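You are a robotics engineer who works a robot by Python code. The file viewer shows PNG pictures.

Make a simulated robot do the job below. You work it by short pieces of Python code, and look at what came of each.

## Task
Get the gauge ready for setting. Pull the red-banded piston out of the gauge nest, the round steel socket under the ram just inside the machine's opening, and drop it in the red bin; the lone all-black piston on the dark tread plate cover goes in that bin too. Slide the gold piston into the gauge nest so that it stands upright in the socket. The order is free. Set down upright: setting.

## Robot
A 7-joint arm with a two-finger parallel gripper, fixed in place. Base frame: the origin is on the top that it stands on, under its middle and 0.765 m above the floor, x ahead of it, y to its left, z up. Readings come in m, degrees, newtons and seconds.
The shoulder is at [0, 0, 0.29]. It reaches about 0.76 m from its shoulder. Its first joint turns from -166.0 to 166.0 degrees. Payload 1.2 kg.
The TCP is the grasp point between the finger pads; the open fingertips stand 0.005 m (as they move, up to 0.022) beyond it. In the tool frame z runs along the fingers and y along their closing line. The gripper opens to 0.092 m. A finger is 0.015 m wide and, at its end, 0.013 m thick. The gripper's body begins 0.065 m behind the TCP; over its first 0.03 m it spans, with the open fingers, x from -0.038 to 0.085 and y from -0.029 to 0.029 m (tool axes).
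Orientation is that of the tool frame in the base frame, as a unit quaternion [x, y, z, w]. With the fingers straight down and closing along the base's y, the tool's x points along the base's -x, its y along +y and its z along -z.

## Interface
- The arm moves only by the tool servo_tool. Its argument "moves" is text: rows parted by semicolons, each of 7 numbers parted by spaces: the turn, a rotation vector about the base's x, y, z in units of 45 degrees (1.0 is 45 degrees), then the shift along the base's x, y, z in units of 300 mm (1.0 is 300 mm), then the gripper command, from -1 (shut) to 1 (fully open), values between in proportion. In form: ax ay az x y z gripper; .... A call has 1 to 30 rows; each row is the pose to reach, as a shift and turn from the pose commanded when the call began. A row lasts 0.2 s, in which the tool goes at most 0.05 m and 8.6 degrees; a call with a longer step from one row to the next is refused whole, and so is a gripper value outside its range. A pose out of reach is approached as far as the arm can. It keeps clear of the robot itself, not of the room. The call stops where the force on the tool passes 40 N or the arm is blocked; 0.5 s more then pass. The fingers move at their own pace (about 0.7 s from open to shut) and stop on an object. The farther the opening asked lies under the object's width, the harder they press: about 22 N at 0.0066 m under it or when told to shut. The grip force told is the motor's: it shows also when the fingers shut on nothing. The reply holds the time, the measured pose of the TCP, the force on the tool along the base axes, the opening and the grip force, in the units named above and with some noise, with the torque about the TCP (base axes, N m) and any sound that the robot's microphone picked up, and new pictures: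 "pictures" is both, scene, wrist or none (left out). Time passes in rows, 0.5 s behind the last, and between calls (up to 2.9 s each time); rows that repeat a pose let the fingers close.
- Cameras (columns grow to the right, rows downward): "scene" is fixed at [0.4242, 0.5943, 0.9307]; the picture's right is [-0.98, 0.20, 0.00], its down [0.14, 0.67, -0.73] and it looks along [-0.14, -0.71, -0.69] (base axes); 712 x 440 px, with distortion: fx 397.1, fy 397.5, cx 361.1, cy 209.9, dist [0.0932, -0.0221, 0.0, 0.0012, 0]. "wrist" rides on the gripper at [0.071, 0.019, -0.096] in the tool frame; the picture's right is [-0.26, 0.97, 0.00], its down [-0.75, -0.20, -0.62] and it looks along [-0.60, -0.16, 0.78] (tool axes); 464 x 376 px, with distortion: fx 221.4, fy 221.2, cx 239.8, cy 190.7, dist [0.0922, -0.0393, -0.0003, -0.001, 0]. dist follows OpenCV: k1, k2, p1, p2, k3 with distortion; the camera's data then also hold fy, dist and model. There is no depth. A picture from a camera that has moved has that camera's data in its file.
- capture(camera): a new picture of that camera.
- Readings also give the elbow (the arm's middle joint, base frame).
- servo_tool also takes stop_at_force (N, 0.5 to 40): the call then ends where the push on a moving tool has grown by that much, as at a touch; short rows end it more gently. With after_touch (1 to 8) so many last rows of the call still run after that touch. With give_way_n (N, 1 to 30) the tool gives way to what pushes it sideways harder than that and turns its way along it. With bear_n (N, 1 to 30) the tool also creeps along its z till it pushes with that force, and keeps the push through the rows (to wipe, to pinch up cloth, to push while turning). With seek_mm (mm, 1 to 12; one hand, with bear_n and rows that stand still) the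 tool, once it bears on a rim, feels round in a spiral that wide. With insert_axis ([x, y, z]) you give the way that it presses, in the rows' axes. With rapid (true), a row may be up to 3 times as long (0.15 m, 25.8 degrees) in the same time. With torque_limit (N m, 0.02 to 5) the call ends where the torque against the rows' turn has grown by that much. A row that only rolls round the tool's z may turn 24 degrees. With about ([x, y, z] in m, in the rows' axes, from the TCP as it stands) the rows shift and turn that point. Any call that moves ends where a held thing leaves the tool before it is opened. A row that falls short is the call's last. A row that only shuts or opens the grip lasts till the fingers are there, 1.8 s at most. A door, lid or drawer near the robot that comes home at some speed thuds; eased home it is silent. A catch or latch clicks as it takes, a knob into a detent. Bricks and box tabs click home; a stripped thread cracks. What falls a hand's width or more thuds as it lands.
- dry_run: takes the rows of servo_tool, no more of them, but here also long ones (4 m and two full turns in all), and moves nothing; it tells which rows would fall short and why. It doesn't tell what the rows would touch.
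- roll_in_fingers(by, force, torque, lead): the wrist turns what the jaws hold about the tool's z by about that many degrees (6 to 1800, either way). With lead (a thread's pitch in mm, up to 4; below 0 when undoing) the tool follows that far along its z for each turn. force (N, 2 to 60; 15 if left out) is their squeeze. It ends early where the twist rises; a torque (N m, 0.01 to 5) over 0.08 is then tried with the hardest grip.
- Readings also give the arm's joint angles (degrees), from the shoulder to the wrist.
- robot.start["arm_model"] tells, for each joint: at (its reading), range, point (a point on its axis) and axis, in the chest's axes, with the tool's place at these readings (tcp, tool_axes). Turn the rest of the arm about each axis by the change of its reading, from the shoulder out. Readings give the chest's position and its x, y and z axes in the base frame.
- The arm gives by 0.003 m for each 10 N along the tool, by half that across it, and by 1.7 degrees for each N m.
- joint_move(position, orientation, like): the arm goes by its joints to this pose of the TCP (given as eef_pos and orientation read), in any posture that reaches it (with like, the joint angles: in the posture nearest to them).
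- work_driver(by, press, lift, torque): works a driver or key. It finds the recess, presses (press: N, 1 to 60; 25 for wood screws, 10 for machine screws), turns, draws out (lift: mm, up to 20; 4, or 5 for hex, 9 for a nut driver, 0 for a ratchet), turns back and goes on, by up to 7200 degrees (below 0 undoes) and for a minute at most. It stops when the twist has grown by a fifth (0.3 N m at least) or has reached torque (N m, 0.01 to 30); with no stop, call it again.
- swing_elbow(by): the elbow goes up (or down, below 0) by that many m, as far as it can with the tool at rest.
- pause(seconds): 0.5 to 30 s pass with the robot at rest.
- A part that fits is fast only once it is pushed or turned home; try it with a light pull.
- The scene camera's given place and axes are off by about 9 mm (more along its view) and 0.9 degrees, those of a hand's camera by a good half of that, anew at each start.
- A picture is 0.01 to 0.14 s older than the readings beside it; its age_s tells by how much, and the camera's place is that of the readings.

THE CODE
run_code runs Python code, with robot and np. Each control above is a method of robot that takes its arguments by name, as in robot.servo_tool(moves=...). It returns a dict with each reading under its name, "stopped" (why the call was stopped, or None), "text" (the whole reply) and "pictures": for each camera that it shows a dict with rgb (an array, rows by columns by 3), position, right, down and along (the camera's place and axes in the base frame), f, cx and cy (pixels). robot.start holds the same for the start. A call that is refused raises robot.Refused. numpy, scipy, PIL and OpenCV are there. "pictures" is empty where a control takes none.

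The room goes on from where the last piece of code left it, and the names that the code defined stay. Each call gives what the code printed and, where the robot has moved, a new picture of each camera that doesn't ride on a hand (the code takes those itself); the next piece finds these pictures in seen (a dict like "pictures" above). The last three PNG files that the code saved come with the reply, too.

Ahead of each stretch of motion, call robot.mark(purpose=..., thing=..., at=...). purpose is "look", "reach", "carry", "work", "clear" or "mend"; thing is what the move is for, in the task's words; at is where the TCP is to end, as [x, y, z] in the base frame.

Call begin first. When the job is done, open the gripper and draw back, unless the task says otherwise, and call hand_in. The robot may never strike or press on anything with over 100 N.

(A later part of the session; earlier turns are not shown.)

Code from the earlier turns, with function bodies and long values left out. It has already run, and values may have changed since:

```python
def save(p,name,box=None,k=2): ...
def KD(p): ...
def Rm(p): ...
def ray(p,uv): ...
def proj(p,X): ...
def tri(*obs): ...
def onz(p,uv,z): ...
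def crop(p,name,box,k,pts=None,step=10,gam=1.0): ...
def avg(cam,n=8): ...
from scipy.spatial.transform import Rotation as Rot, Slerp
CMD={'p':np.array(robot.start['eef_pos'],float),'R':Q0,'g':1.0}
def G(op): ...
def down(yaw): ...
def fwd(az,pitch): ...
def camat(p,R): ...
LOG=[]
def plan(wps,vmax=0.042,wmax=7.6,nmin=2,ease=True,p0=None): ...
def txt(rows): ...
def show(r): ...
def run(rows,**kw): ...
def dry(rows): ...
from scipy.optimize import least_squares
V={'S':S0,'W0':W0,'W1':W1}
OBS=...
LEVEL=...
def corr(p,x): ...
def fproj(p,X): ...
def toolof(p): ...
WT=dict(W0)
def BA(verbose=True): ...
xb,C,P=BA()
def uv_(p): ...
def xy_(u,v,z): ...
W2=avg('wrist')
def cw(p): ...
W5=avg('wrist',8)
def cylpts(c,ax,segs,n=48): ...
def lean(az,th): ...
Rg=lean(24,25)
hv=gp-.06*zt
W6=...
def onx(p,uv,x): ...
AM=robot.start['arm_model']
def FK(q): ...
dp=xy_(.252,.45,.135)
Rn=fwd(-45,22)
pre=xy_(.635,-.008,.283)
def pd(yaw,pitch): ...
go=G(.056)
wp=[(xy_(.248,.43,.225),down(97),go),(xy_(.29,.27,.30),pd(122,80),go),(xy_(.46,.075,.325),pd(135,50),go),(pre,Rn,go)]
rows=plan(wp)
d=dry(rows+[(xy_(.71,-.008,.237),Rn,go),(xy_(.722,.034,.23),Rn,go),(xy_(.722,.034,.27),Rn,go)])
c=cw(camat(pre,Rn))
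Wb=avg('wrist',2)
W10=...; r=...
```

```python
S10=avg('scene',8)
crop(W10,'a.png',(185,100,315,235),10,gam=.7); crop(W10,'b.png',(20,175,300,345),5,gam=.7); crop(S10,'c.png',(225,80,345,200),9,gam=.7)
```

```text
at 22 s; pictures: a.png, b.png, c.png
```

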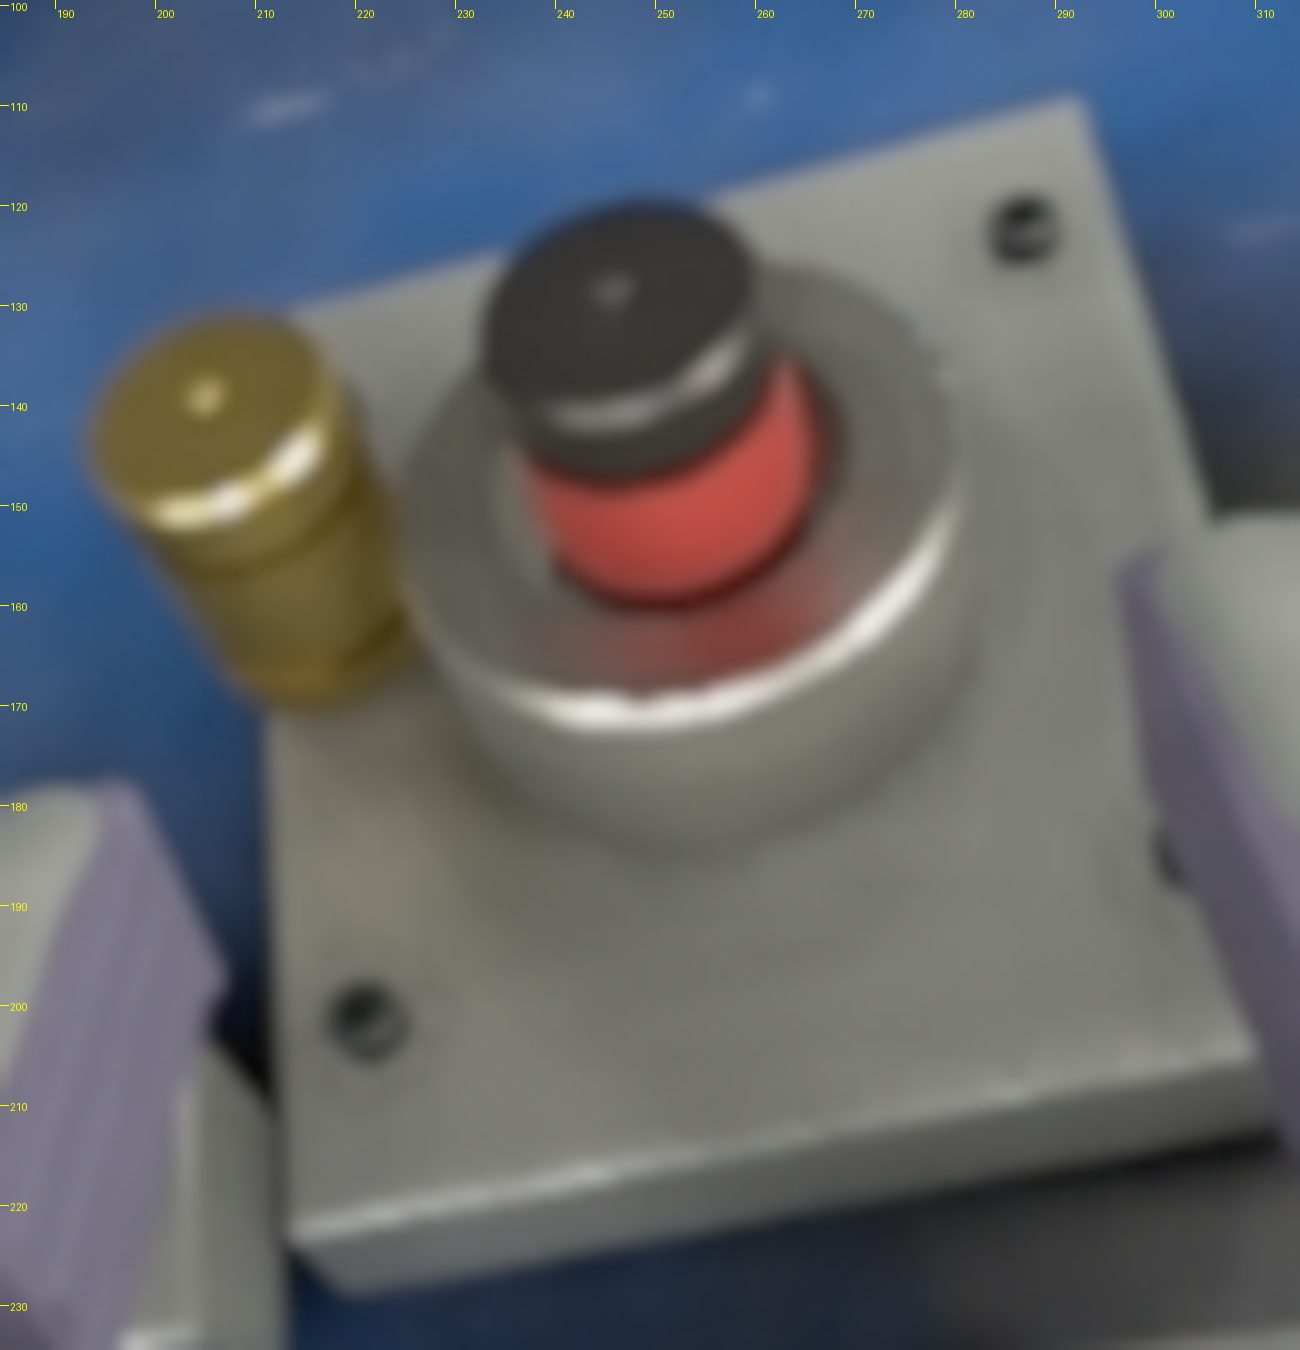

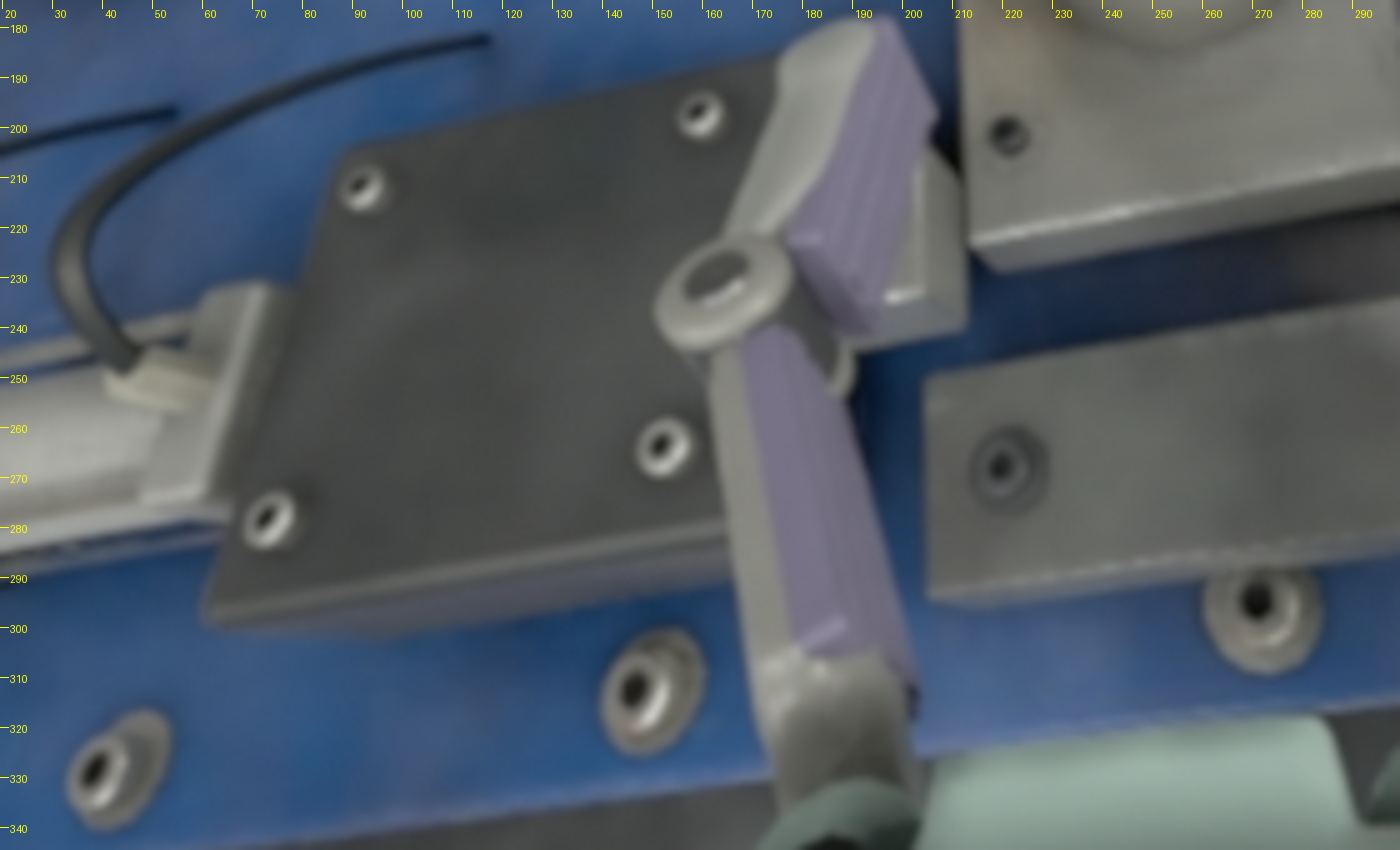

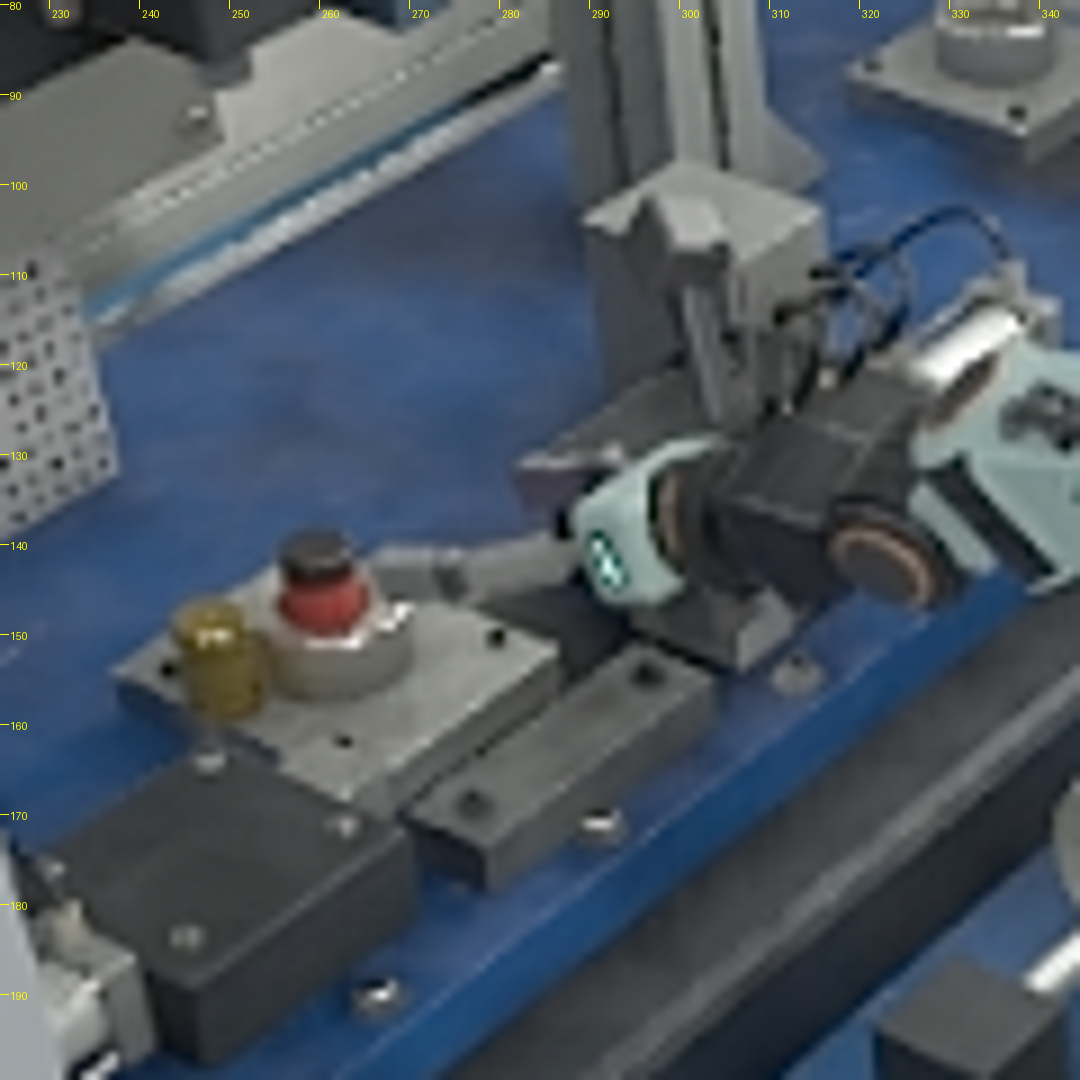

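```python
V.update(W10=W10,W6=W6,W5=W5,W2=W2)
for n,q in {'redtop':(246.2,130.0),'goldtop':(205.2,140.3),'hole':(221.3,201.6),'scr1':(152.3,263.8),'scr2':(159.7,197.3),'scr3':(73.3,278.2),'scr4':(92,212.3),'blk':(220.7,268),'b1':(272.3,296.5),'b0':(148.7,313),'bl1':(41,328.5),'b2':(426.3,279)}.items(): OBS[n]['W10']=q
OBS['npFL']={'S':(262.3,168.3),'W0':(194.8,240.7),'W10':(213.5,223)}
OBS['phole']={'S':(427,330.4),'W5':(426,64.8),'W6':(326.8,113)}
OBS['tabbolt']={'S':(374.4,275.2),'W5':(324.3,32.3),'W6':(87,234.5)}
OBS['blacktop']['W2']=(249.4,203.9)
OBS['bintipR']['W2']=(421.8,310.3);OBS['bl1']['W2']=(76.5,313);OBS['bl2']['W2']=(124.7,344);OBS['k1']['W2']=(80.5,85)
LEVEL.append(['hole','npFL'])
xb,C,P=BA(False)
for n in ['redtop','goldtop','hole','npFL','blk','scr1','scr2','b1','phole','blacktop','ramtip','bluescrew']: print(n,uv_(P[n]),{v:(fproj(C[v],P[n])-uv).round(1).tolist() for v,uv in OBS[n].items()})
print(xb[16:16+6*6].reshape(-1,6)*[57.3,57.3,57.3,1e3,1e3,1e3])
```

```text
cost 35.85584648772223 scene [ 0.4288  0.9942 -0.2196] [-0.0016 -0.0111 -0.0022] wrist [ 0.2097 -0.1019 -0.3808] [-0.004  -0.0042  0.0036] [0.0004 0.0008 0.001 ] fing [0.0141 0.0024 0.0075 0.0003]
redtop [ 0.7192 -0.0074  0.2442] {'S': [-0.1, 0.0], 'W0': [-0.1, 0.2], 'W10': [0.0, 0.1]}
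goldtop [0.7297 0.0341 0.2342] {'S': [-0.1, 0.1], 'W0': [-0.1, 0.4], 'W10': [0.1, 0.1]}
hole [0.6792 0.0322 0.2009] {'S': [-0.2, 0.9], 'W0': [-0.2, -0.4], 'W10': [-0.0, -0.0]}
npFL [0.659  0.0412 0.2002] {'S': [3.0, -1.8], 'W0': [1.1, 0.1], 'W10': [-0.0, -0.1]}
blk [0.6169 0.0344 0.2054] {'S': [0.1, 0.1], 'W0': [0.1, 0.2], 'W10': [0.0, -0.0]}
scr1 [0.6245 0.084  0.224 ] {'S': [-0.2, -0.0], 'W0': [-0.6, 0.1], 'W10': [-0.0, 0.1]}
scr2 [0.684  0.0837 0.2242] {'S': [0.1, 0.2], 'W0': [-0.1, 0.0], 'W10': [-0.0, -0.0]}
b1 [ 0.5939 -0.0009  0.1844] {'S': [0.3, 0.1], 'W0': [0.1, -0.1], 'W10': [-0.0, -0.1]}
phole [ 0.0299  0.1503 -0.    ] {'S': [-0.0, -0.0], 'W5': [-0.0, 0.1], 'W6': [-0.0, -0.1]}
blacktop [0.329  0.0496 0.2351] {'S': [0.1, 0.7], 'W0': [-0.5, 0.1], 'W1': [0.3, -0.1], 'W2': [-0.1, 0.1]}
ramtip [ 0.7173 -0.0084  0.4194] {'S': [-0.0, -0.4], 'W0': [0.1, -0.1]}
bluescrew [ 0.6778 -0.0609  0.4461] {'S': [0.0, 0.0], 'W0': [-0.0, 0.0]}
[[-0.0334  0.0341  0.0415 -0.0134 -0.0106 -0.0954]
 [ 0.0816 -0.0342 -0.0418  0.0547 -0.1541 -0.0053]
 [-0.0007  0.0172 -0.013   0.0291  0.0844  0.1408]
 [ 0.0072 -0.0076 -0.0019 -0.0868 -0.0876 -0.0637]
 [-0.0083 -0.0033  0.0082  0.0256  0.0367  0.0199]
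 [-0.027  -0.0094 -0.0026 -0.0629  0.2535  0.004 ]]
at 22 s; pictures: none, as the robot has not moved
```

```python
del OBS['npFL']['S']
xb,C,P=BA(False)
for n in ['redtop','goldtop','hole','npFL']: print(n,uv_(P[n]))
def circ(c,pts,z):
    Q=np.array([uv_(onz(c,q,z))[:2] for q in pts]); s=np.linalg.lstsq(np.c_[2*Q,np.ones(len(Q))],(Q**2).sum(1),rcond=None)[0]
    r=np.sqrt(s[2]+s[0]**2+s[1]**2); return s[:2],r,(np.linalg.norm(Q-s[:2],axis=1)-r).std()
rim=[(225,150),(228,141),(262,125.7),(272,129),(279,138),(280,150),(274,161),(262,169),(247,172),(235,168.5),(227,160)]
for z in (.215,.218,.22,.222,.225): print(z,circ(C['W10'],rim,z))
base=[(236,180),(245,184),(256,184.5),(268,181),(278,173),(282,165)]
for z in (.198,.2,.202): print('base',z,circ(C['W10'],base,z))
print('red',circ(C['W10'],[(232.6,133),(236,125),(248,119.3),(256,121.5),(259.6,128),(255,137),(245,141.5),(236,140)],.2435))
print('gold',circ(C['W10'],[(193,143),(197,135.5),(208,130.7),(214,132.5),(217.5,139),(214,146),(205,151),(197,150)],.2338))
print('right block',[uv_(tri((C['S'],a),(C['W10'],b))[0]) for a,b in [((294,140),(373,189.5)),((285.3,129.3),(382,115))]])
```

```text
cost 26.626786564760778 scene [ 0.4253  0.9973 -0.226 ] [-0.0017 -0.0112 -0.0022] wrist [ 0.2021 -0.1029 -0.3819] [-0.004  -0.0042  0.0035] [0.0004 0.0008 0.001 ] fing [0.0141 0.0024 0.0075 0.0003]
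redtop [ 0.7192 -0.0074  0.2443]
goldtop [0.7296 0.0341 0.2342]
hole [0.6778 0.0316 0.2033]
npFL [0.6575 0.0399 0.2032]
0.215 (array([ 0.724, -0.007]), np.float64(0.028173282635090714), np.float64(0.0003726341088969789))
0.218 (array([ 0.7214, -0.0073]), np.float64(0.027672848773222767), np.float64(0.00036601511711692545))
0.22 (array([ 0.7197, -0.0075]), np.float64(0.027339226198647273), np.float64(0.0003616024559302199))
0.222 (array([ 0.718 , -0.0077]), np.float64(0.027005603624064), np.float64(0.0003571897947435134))
0.225 (array([ 0.7154, -0.008 ]), np.float64(0.026505169762206283), np.float64(0.00035057080296345536))
base 0.198 (array([ 0.7199, -0.0064]), np.float64(0.028696286952143307), np.float64(0.00017126691674493506))
base 0.2 (array([ 0.7184, -0.0066]), np.float64(0.028387547356309408), np.float64(0.00016942427840152422))
base 0.202 (array([ 0.7169, -0.0068]), np.float64(0.02807880776050342), np.float64(0.00016758164005796635))
red (array([ 0.7198, -0.0069]), np.float64(0.012245590393096095), np.float64(0.00021518294274910146))
gold (array([0.7296, 0.0345]), np.float64(0.012423218950614592), np.float64(0.00018383024096488507))
right block [array([ 0.647 , -0.0845,  0.2328]), array([ 0.7009, -0.1073,  0.2414])]
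at 22 s; pictures: none, as the robot has not moved
```

```python
ct=corr(WT,xb[6:12])
print([onx(ct,q,.0075) for q in [(266.5,158.5),(280,154),(289,157),(292,168),(301.5,190),(311.5,200)]])
print([onx(ct,q,.0075) for q in [(223.5,168),(213,168.5),(205,173),(202,181),(195,210),(186,222)]])
lo=np.array(AM['range'])[:,0];hi=np.array(AM['range'])[:,1]
def IK(p,R,q0,j3=None):
    def f(q):
        t,M,_=FK(q); r=np.r_[(t-p)*1000,np.degrees(Rot.from_matrix(M@R.as_matrix().T).as_rotvec())*3,(q-q0)*.01]
        return r if j3 is None else np.r_[r,q[2]-j3]
    s=least_squares(f,np.clip(q0,lo+.1,hi-.1),bounds=(lo,hi)); return s.x,np.linalg.norm(s.fun[:6])
q0=np.array(LOG[-1]['joint angles'])
RED=xy_(.7194,-.0072,.236)
for psi,pit in [(0,22),(12,20),(20,20),(20,24)]:
    R=fwd(-45+psi,pit); p=RED-.011*R.as_matrix()[:,2]
    for j3 in (-70,-35,0,35):
        q,e=IK(p,R,q0,j3); print(psi,pit,q.round(),round(e,2),uv_(FK(q)[2][3]).round(3))
    rows=plan([(p-.04*R.as_matrix()[:,2],R,G(.034)),(p,R,G(.034)),(p+[0,0,.04],R,G(.034))],vmax=.02);dry(rows)
```

```text
[array([0.0075, 0.0127, 0.0194]), array([0.0075, 0.0206, 0.0209]), array([0.0075, 0.0247, 0.0157]), array([0.0075, 0.0245, 0.0048]), array([ 0.0075,  0.0254, -0.0135]), array([ 0.0075,  0.0279, -0.0209])]
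[array([ 0.0075, -0.0129,  0.0196]), array([ 0.0075, -0.0196,  0.0217]), array([ 0.0075, -0.0243,  0.0186]), array([ 0.0075, -0.025 ,  0.0108]), array([ 0.0075, -0.025 , -0.0129]), array([ 0.0075, -0.0281, -0.02  ])]
0 22 [  24.   76.  -70.   50.  -26.  -15. -123.] 0.0 [0.276 0.074 0.35 ]
0 22 [  33.   66.  -35.   52.  -15.   -6. -153.] 0.0 [0.272 0.041 0.388]
0 22 [  42.   62.   -9.   53.   -4.   -3. -172.] 4.12 [0.271 0.009 0.399]
0 22 [  44.   62.   -3.   53.    0.   -3. -172.] 17.34 [0.27  0.005 0.4  ]
every row is in reach
12 20 [  31.   77.  -70.   46.  -34.  -27. -131.] 0.0 [0.284 0.042 0.345]
12 20 [  40.   68.  -35.   47.  -29.  -12. -160.] 0.0 [0.278 0.008 0.377]
12 20 [  46.   66.  -16.   45.  -24.   -4. -172.] 8.08 [ 0.277 -0.015  0.38 ]
12 20 [  54.   86.   -1.    2.  -27.   24. -172.] 25.05 [ 0.288 -0.047  0.281]
every row is in reach
20 20 [  39.   79.  -70.   34.  -40.  -30. -133.] 0.01 [0.288 0.002 0.335]
20 20 [  47.   73.  -35.   35.  -39.  -11. -162.] 0.01 [ 0.284 -0.024  0.353]
20 20 [  57.   87.   -7.    2.  -36.   18. -172.] 8.61 [ 0.285 -0.061  0.278]
20 20 [  57.   86.   -2.    2.  -36.   22. -172.] 16.78 [ 0.285 -0.06   0.278]
every row is in reach
20 24 [  43.   79.  -70.   25.  -43.  -23. -130.] 0.02 [ 0.288 -0.018  0.335]
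20 24 [  48.   74.  -35.   27.  -41.   -3. -158.] 0.02 [ 0.285 -0.034  0.344]
20 24 [  56.   85.   -6.    2.  -35.   24. -172.] 4.57 [ 0.286 -0.058  0.284]
20 24 [  56.   85.   -1.    2.  -35.   27. -172.] 14.7 [ 0.286 -0.058  0.284]
every row is in reach
at 22 s; pictures: scene
```

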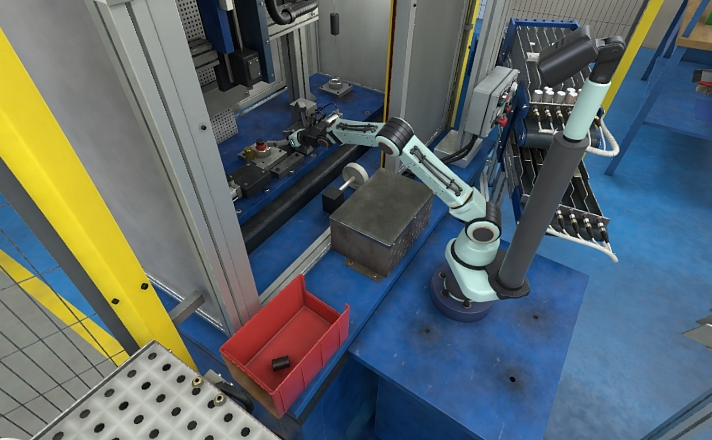

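```python
Rr=fwd(-27,21); zr=Rr.as_matrix()[:,2]; gr=RED-.011*zr; p1=gr-.032*zr
robot.mark(purpose='reach',thing='red-banded piston',at=gr.tolist())
r=run(plan([(p1,Rr,G(.035))],vmax=.018,wmax=5))
W11=avg('wrist');c=cw(W11);t,M=toolof(W11);print(uv_(t),uv_(p1),np.degrees(Rot.from_matrix(M@Rr.as_matrix().T).as_rotvec()))
NC=xy_(.7194,-.0072,0);GC=xy_(.7296,.0343,0)
def ov(c): return proj(c,np.r_[cylpts(NC,[0,0,1],[(.2443,.012),(.22,.0275)],32),cylpts(GC,[0,0,1],[(.2343,.012)],32)])
crop(W11,'w.png',(150,90,330,250),7,gam=.7,pts=ov(c))
print('red in tool',M.T@(RED-t))
```

```text
{'stopped': None, 'clock': 24.5, 'eef_pos': [0.4677, -0.495, 0.2514], 'orientation': [0.801, -0.194, 0.551, 0.129], 'contact_force': [-0.6, -0.1, -0.2], 'torque': [0.01, -0.02, -0.02], 'opening': 0.0349, 'grasp_force': 0.3, 'joint angles': [40.0, 64.0, -41.8, 54.7, -42.1, -17.9, -164.3], 'elbow': [0.1938, -0.1892, 0.3976]}
[ 0.6819 -0.0195  0.2525] [ 0.6812 -0.0196  0.2514] [ 0.2568  0.05   -0.222 ]
red in tool [-0.0012 -0.0003  0.0428]
at 25 s; pictures: scene, w.png
```

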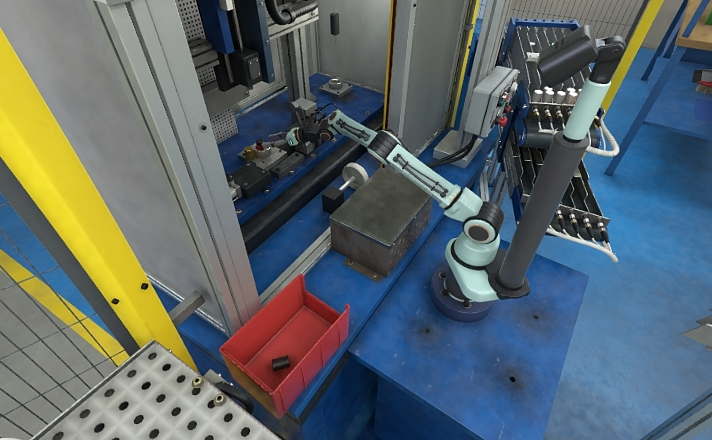

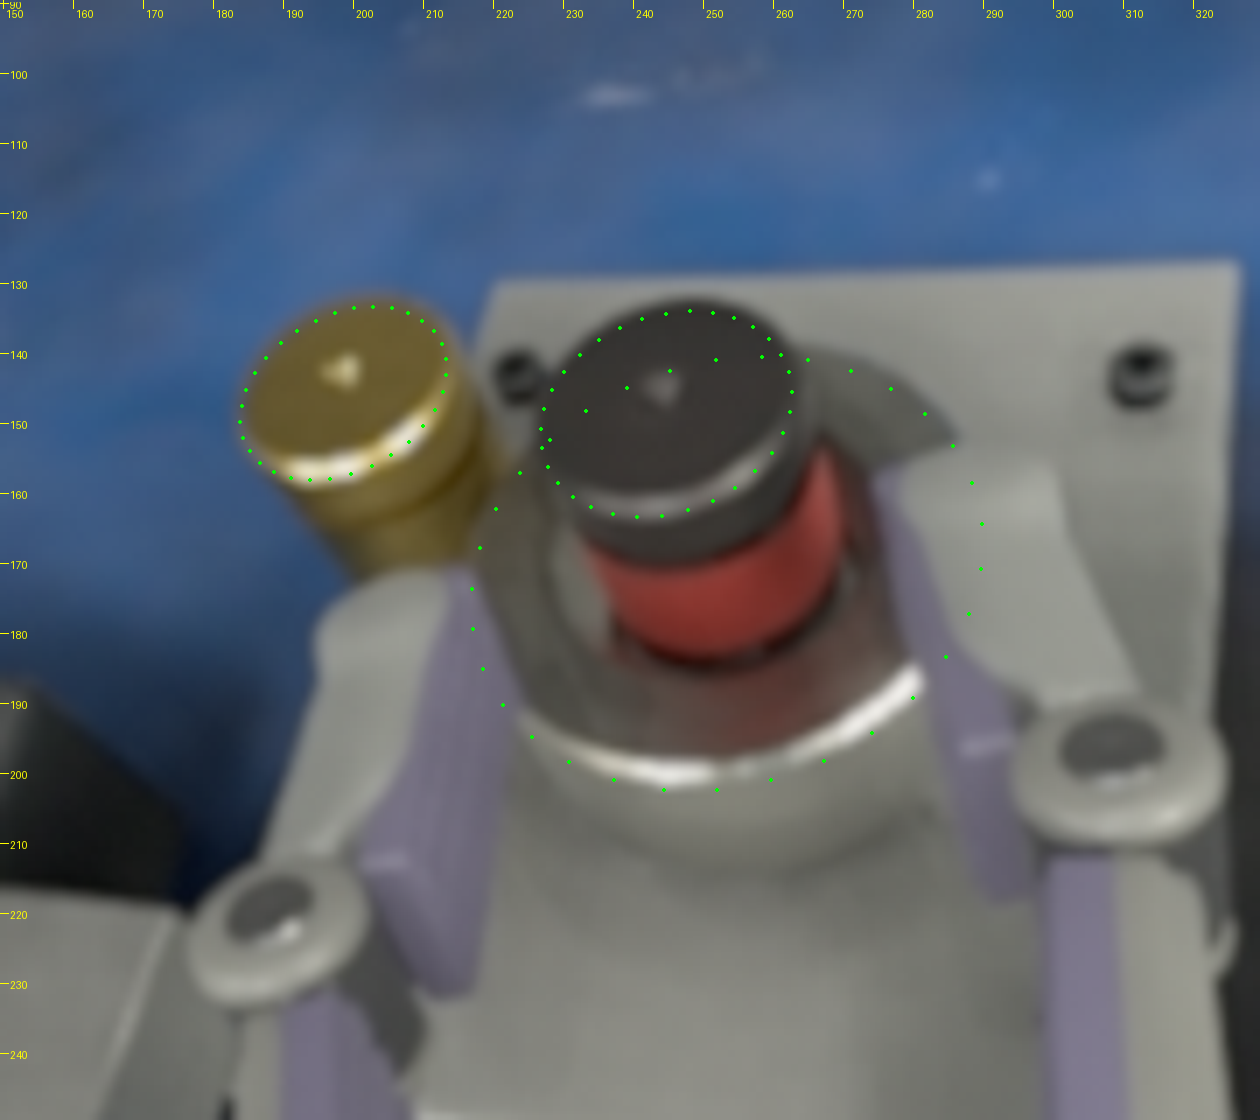

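```python
gr2=gr+[0,0,-.0008]
r=run(plan([(gr2,Rr,G(.035))],vmax=.011)+[(gr2,Rr,-1.)])
W12=avg('wrist');c=cw(W12);t,M=toolof(W12);print(uv_(t),uv_(gr),np.degrees(Rot.from_matrix(M@Rr.as_matrix().T).as_rotvec()))
crop(W12,'w.png',(150,110,330,270),7,gam=.7,pts=ov(c))
print('red in tool',M.T@(RED-t)); crop(avg('scene',3),'a.png',(225,90,345,200),8,gam=.7)
```

```text
{'stopped': None, 'clock': 26.5, 'eef_pos': [0.496, -0.5088, 0.241], 'orientation': [0.8, -0.195, 0.553, 0.13], 'contact_force': [0.2, -0.7, 1.3], 'torque': [0.03, 0.05, -0.03], 'opening': 0.0255, 'grasp_force': 21.6, 'joint angles': [43.3, 72.3, -41.7, 37.2, -38.3, -13.1, -155.5], 'elbow': [0.19, -0.2055, 0.3584]}
[ 0.7107 -0.0101  0.2401] [ 0.7096 -0.0104  0.2399] [ 0.2205 -0.2931 -0.1794]
red in tool [-0.0006 -0.      0.01  ]
at 27 s; pictures: scene, w.png, a.png
```

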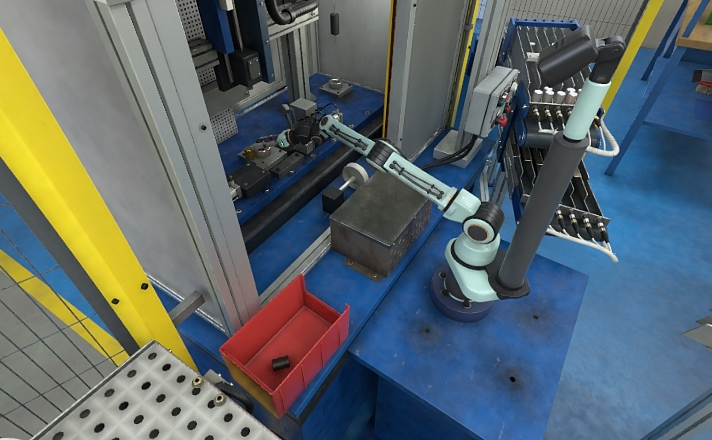

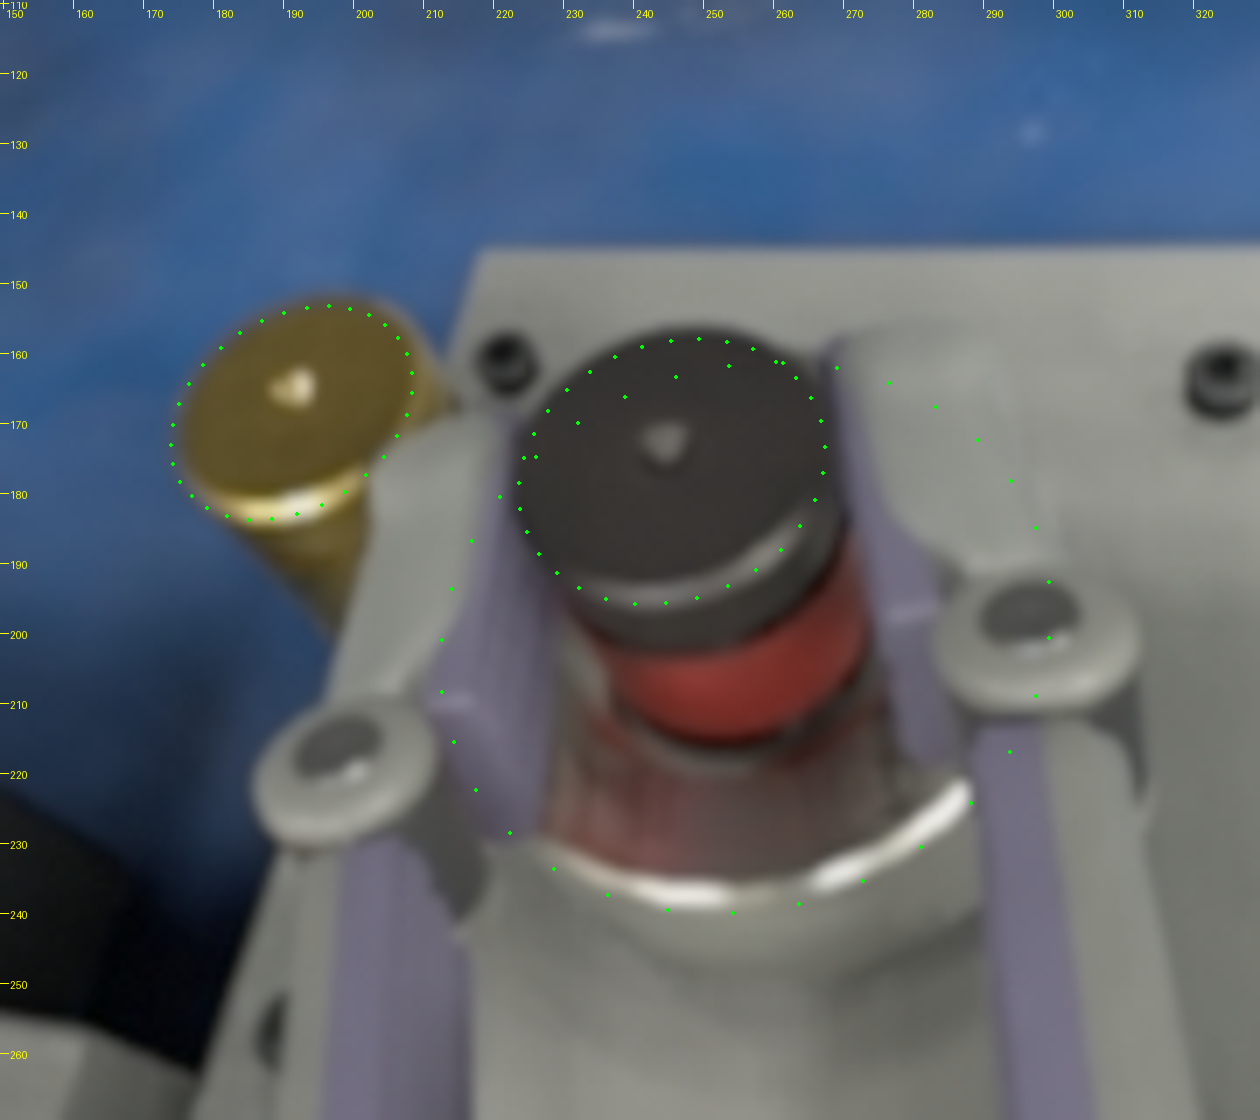

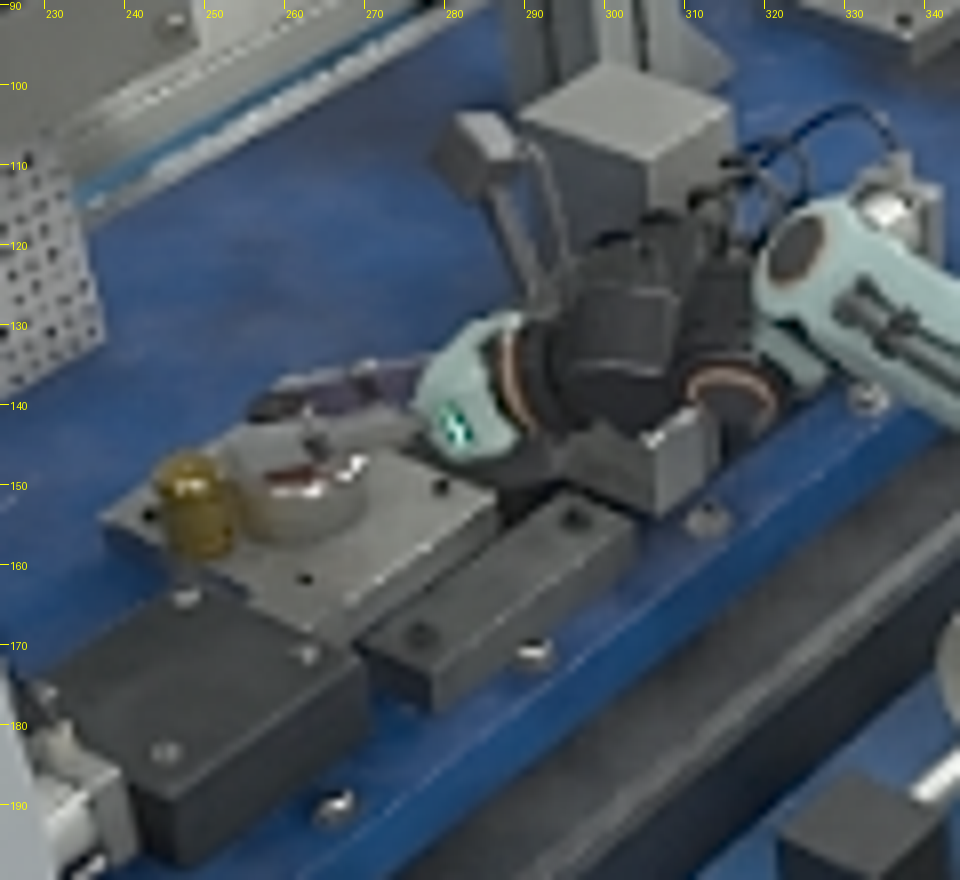

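```python
up=gr2+[0,0,.028]
robot.mark(purpose='work',thing='red-banded piston',at=up.tolist())
r=run(plan([(up,Rr,-1.)],vmax=.006),stop_at_force=15)
W13=avg('wrist');c=cw(W13);t,M=toolof(W13);print(uv_(t),uv_(up),np.degrees(Rot.from_matrix(M@Rr.as_matrix().T).as_rotvec()))
crop(W13,'w.png',(150,120,330,290),7,gam=.7,pts=ov(c)); crop(avg('scene',3),'a.png',(225,80,345,190),8,gam=.7)
```

```text
{'stopped': None, 'clock': 28.4, 'eef_pos': [0.4953, -0.5084, 0.2659], 'orientation': [0.8, -0.195, 0.552, 0.13], 'contact_force': [-0.4, -0.2, -1.7], 'torque': [0.04, 0.02, 0.01], 'opening': 0.0255, 'grasp_force': 21.7, 'joint angles': [43.9, 70.4, -42.2, 34.7, -39.8, -10.0, -153.6], 'elbow': [0.1848, -0.206, 0.369]}
[ 0.7111 -0.0104  0.2664] [ 0.7096 -0.0104  0.2671] [ 0.306  -0.2551 -0.1397]
at 28 s; pictures: scene, w.png, a.png
```

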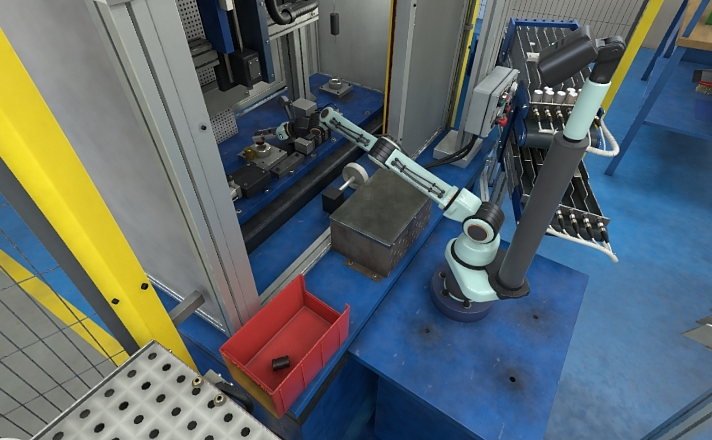

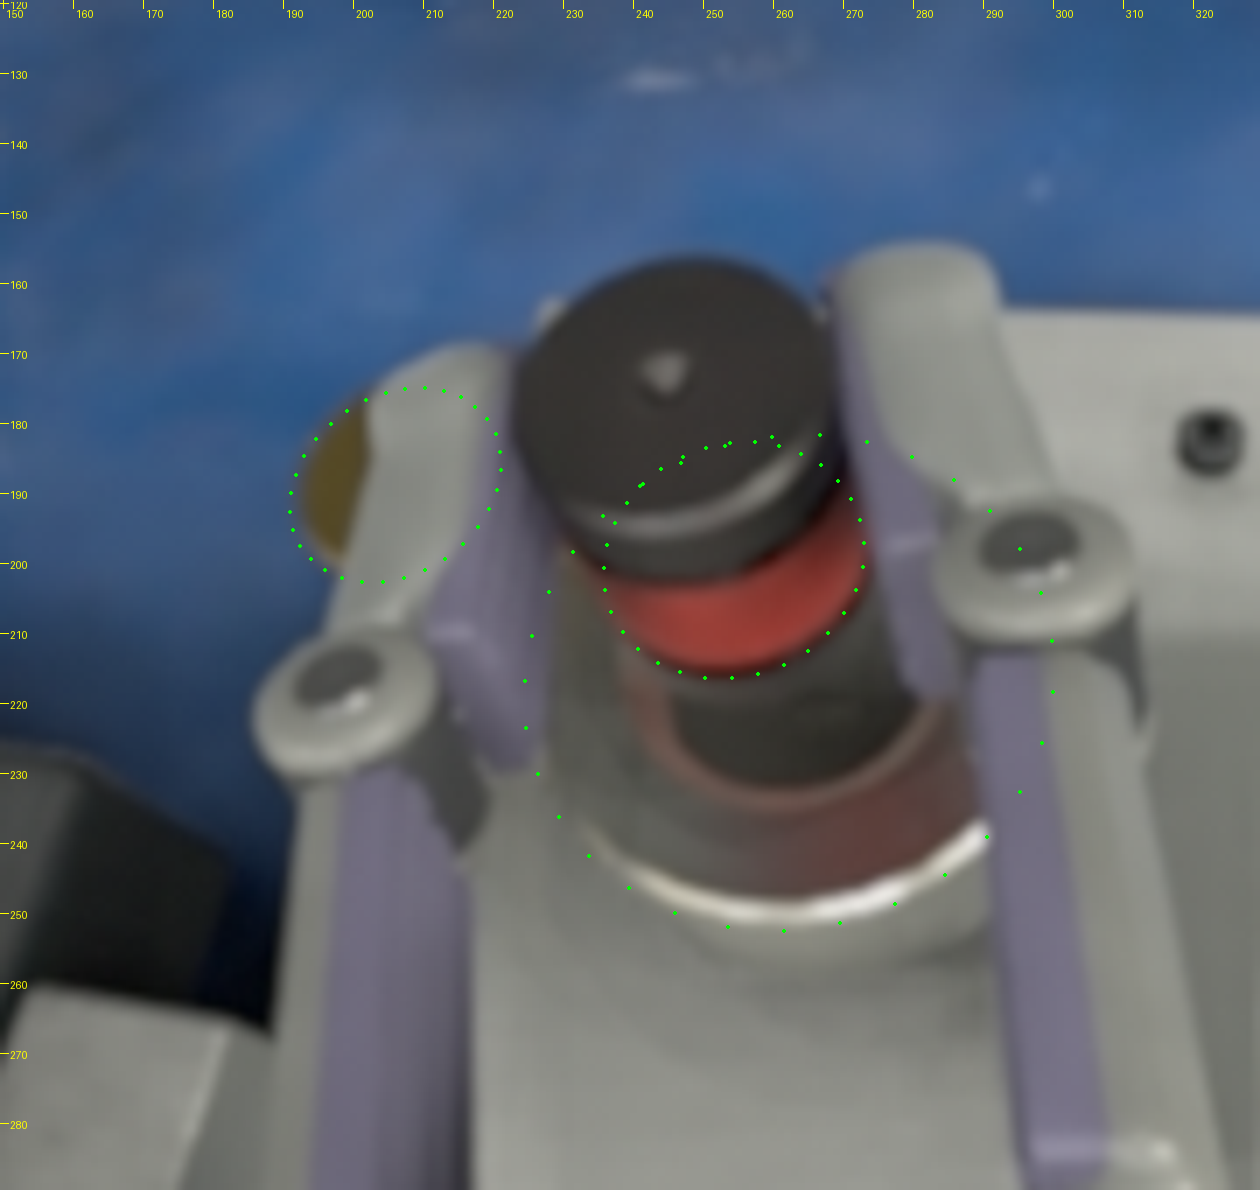

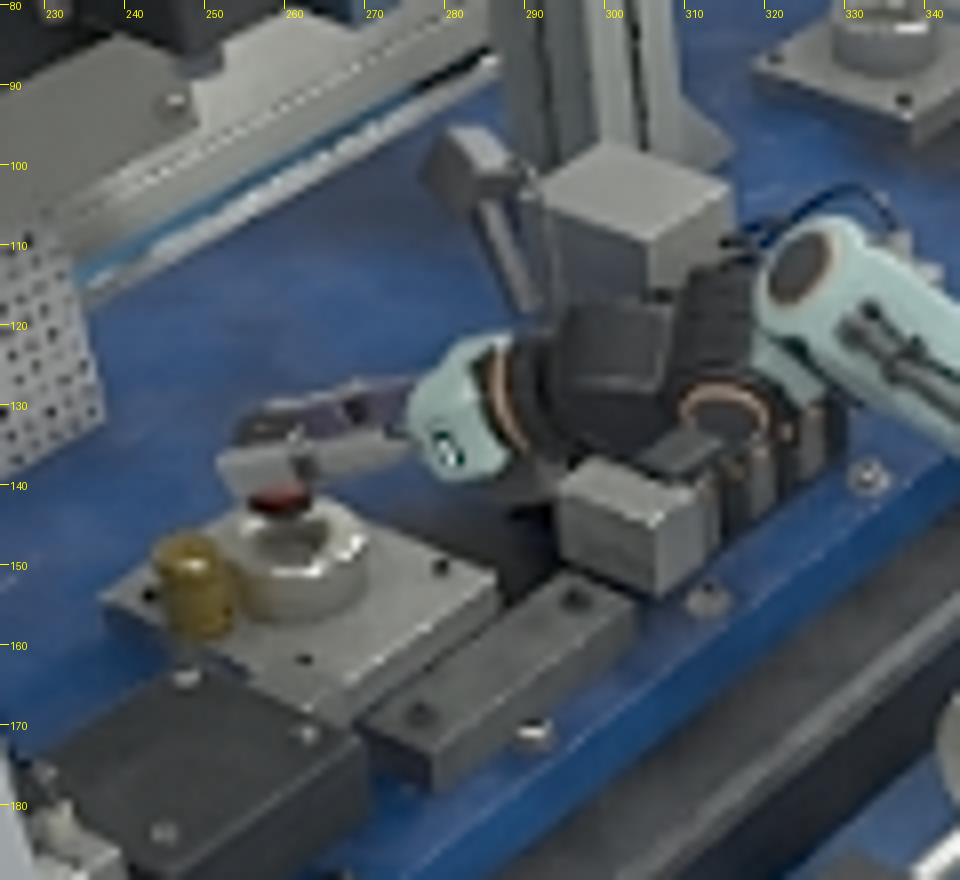

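```python
dp2=xy_(.25,.39,.145); Rd=fwd(-10,70)
wp=[(xy_(.63,-.015,.283),fwd(-35,25),-1),(xy_(.46,.07,.30),fwd(-35,45),-1),(xy_(.29,.25,.28),fwd(-18,64),-1),(xy_(.253,.37,.235),fwd(-11,69),-1),(dp2,Rd,-1)]
rows=plan(wp,vmax=.03,wmax=6);print(len(rows));d=dry(rows)
if 'every row' in d['text']:
    robot.mark(purpose='carry',thing='red-banded piston',at=dp2.tolist())
    r=run(rows)
    W14=avg('wrist',3);print(uv_(toolof(W14)[0]),uv_(dp2))
    crop(W14,'w.png',(0,0,464,376),2,step=20,gam=.8)
```

```text
27
every row is in reach
{'stopped': None, 'clock': 34.3, 'eef_pos': [0.4523, 0.0981, 0.1424], 'orientation': [0.98, -0.091, 0.175, 0.014], 'contact_force': [-0.1, -0.1, -1.9], 'torque': [0.01, -0.04, 0.0], 'opening': 0.0255, 'grasp_force': 21.8, 'joint angles': [-45.4, 44.6, -45.8, 100.5, -23.9, 22.5, -141.5], 'elbow': [0.1705, 0.144, 0.484]}
[0.2513 0.3876 0.1433] [0.25  0.39  0.145]
at 34 s; pictures: scene, w.png
```

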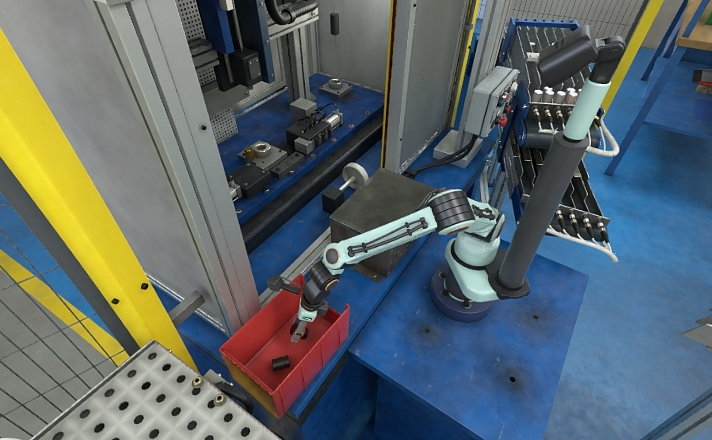

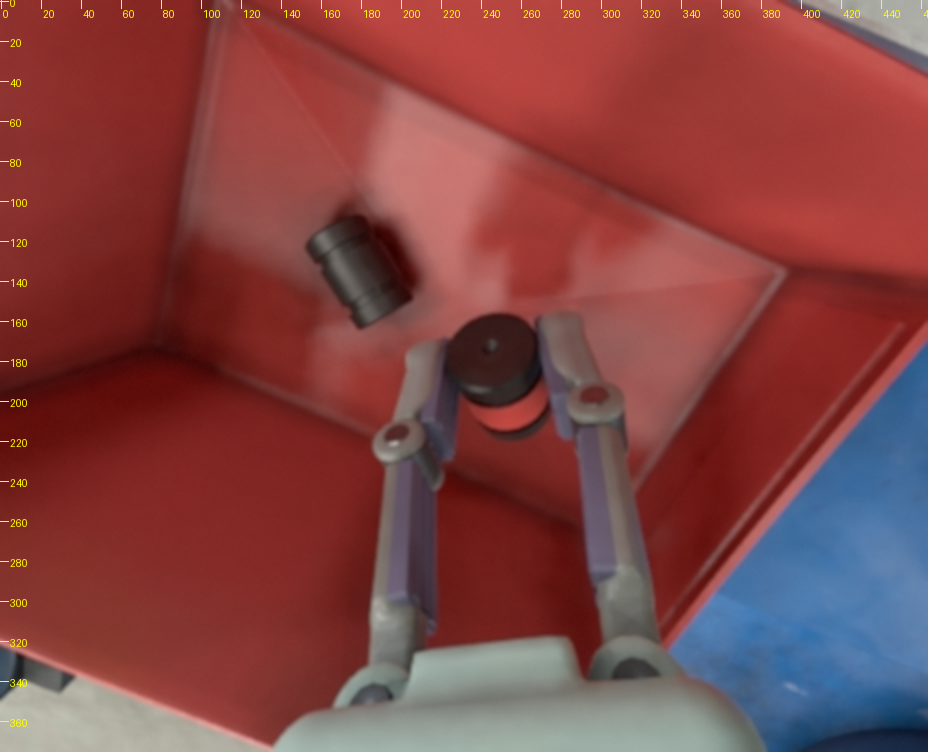

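```python
GOLD=xy_(.7298,.0343,.2315); Rq=fwd(-35,19); zq=Rq.as_matrix()[:,2]; gq=GOLD-.012*zq; p2=gq-.04*zq; g4=G(.042)
wp=[(xy_(.25,.372,.23),fwd(-11,69),g4),(xy_(.29,.25,.285),fwd(-18,64),g4),(xy_(.46,.085,.305),fwd(-35,43),g4),(xy_(.615,.025,.277),fwd(-35,22),g4),(p2,Rq,g4)]
rows=plan(wp,vmax=.038);d=dry(rows+[(gq,Rq,g4),(gq+[0,0,.032],Rq,g4),(RED+[0,0,.025]-.012*zq,Rq,g4),(RED+[0,0,.004]-.012*zq,Rq,g4)]);print(len(rows))
if 'every row' in d['text']:
    robot.mark(purpose='clear',thing='red-banded piston',at=dp2.tolist())
    r=run([(CMD['p'].copy(),CMD['R'],g4)])
    Wb=avg('wrist',2); crop(Wb,'b.png',(0,0,464,376),2,step=20,gam=.8)
    if r['opening']>.038:
        robot.mark(purpose='reach',thing='gold piston',at=gq.tolist())
        r=run(plan(wp,vmax=.038))
        W15=avg('wrist');c=cw(W15);t,M=toolof(W15);print(uv_(t),uv_(p2),np.degrees(Rot.from_matrix(M@Rq.as_matrix().T).as_rotvec()))
        def ov(c): return proj(c,np.r_[cylpts(NC,[0,0,1],[(.22,.0275),(.22,.0165)],32),cylpts(GC,[0,0,1],[(.2343,.012)],32)])
        crop(W15,'w.png',(180,90,370,250),7,gam=.7,pts=ov(c))
```

```text
every row is in reach
21
{'stopped': None, 'clock': 35.0, 'eef_pos': [0.4523, 0.098, 0.1424], 'orientation': [0.98, -0.09, 0.176, 0.014], 'contact_force': [0.3, -1.0, -0.2], 'torque': [0.01, 0.04, -0.01], 'opening': 0.0415, 'grasp_force': 0.0, 'joint angles': [-45.4, 44.6, -45.8, 100.5, -23.9, 22.5, -141.5], 'elbow': [0.1698, 0.1391, 0.4824]}
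{'stopped': None, 'clock': 40.1, 'eef_pos': [0.5009, -0.4661, 0.246], 'orientation': [0.776, -0.247, 0.554, 0.172], 'contact_force': [0.3, -0.3, 0.2], 'torque': [0.02, -0.01, -0.02], 'opening': 0.0415, 'grasp_force': 0.1, 'joint angles': [25.4, 63.9, -48.6, 64.9, -27.3, -22.4, -152.0], 'elbow': [0.2342, -0.1382, 0.4016]}
[0.6828 0.0232 0.2461] [0.6814 0.0258 0.2484] [ 0.3563 -0.2324 -0.152 ]
at 40 s; pictures: scene, b.png, w.png
```

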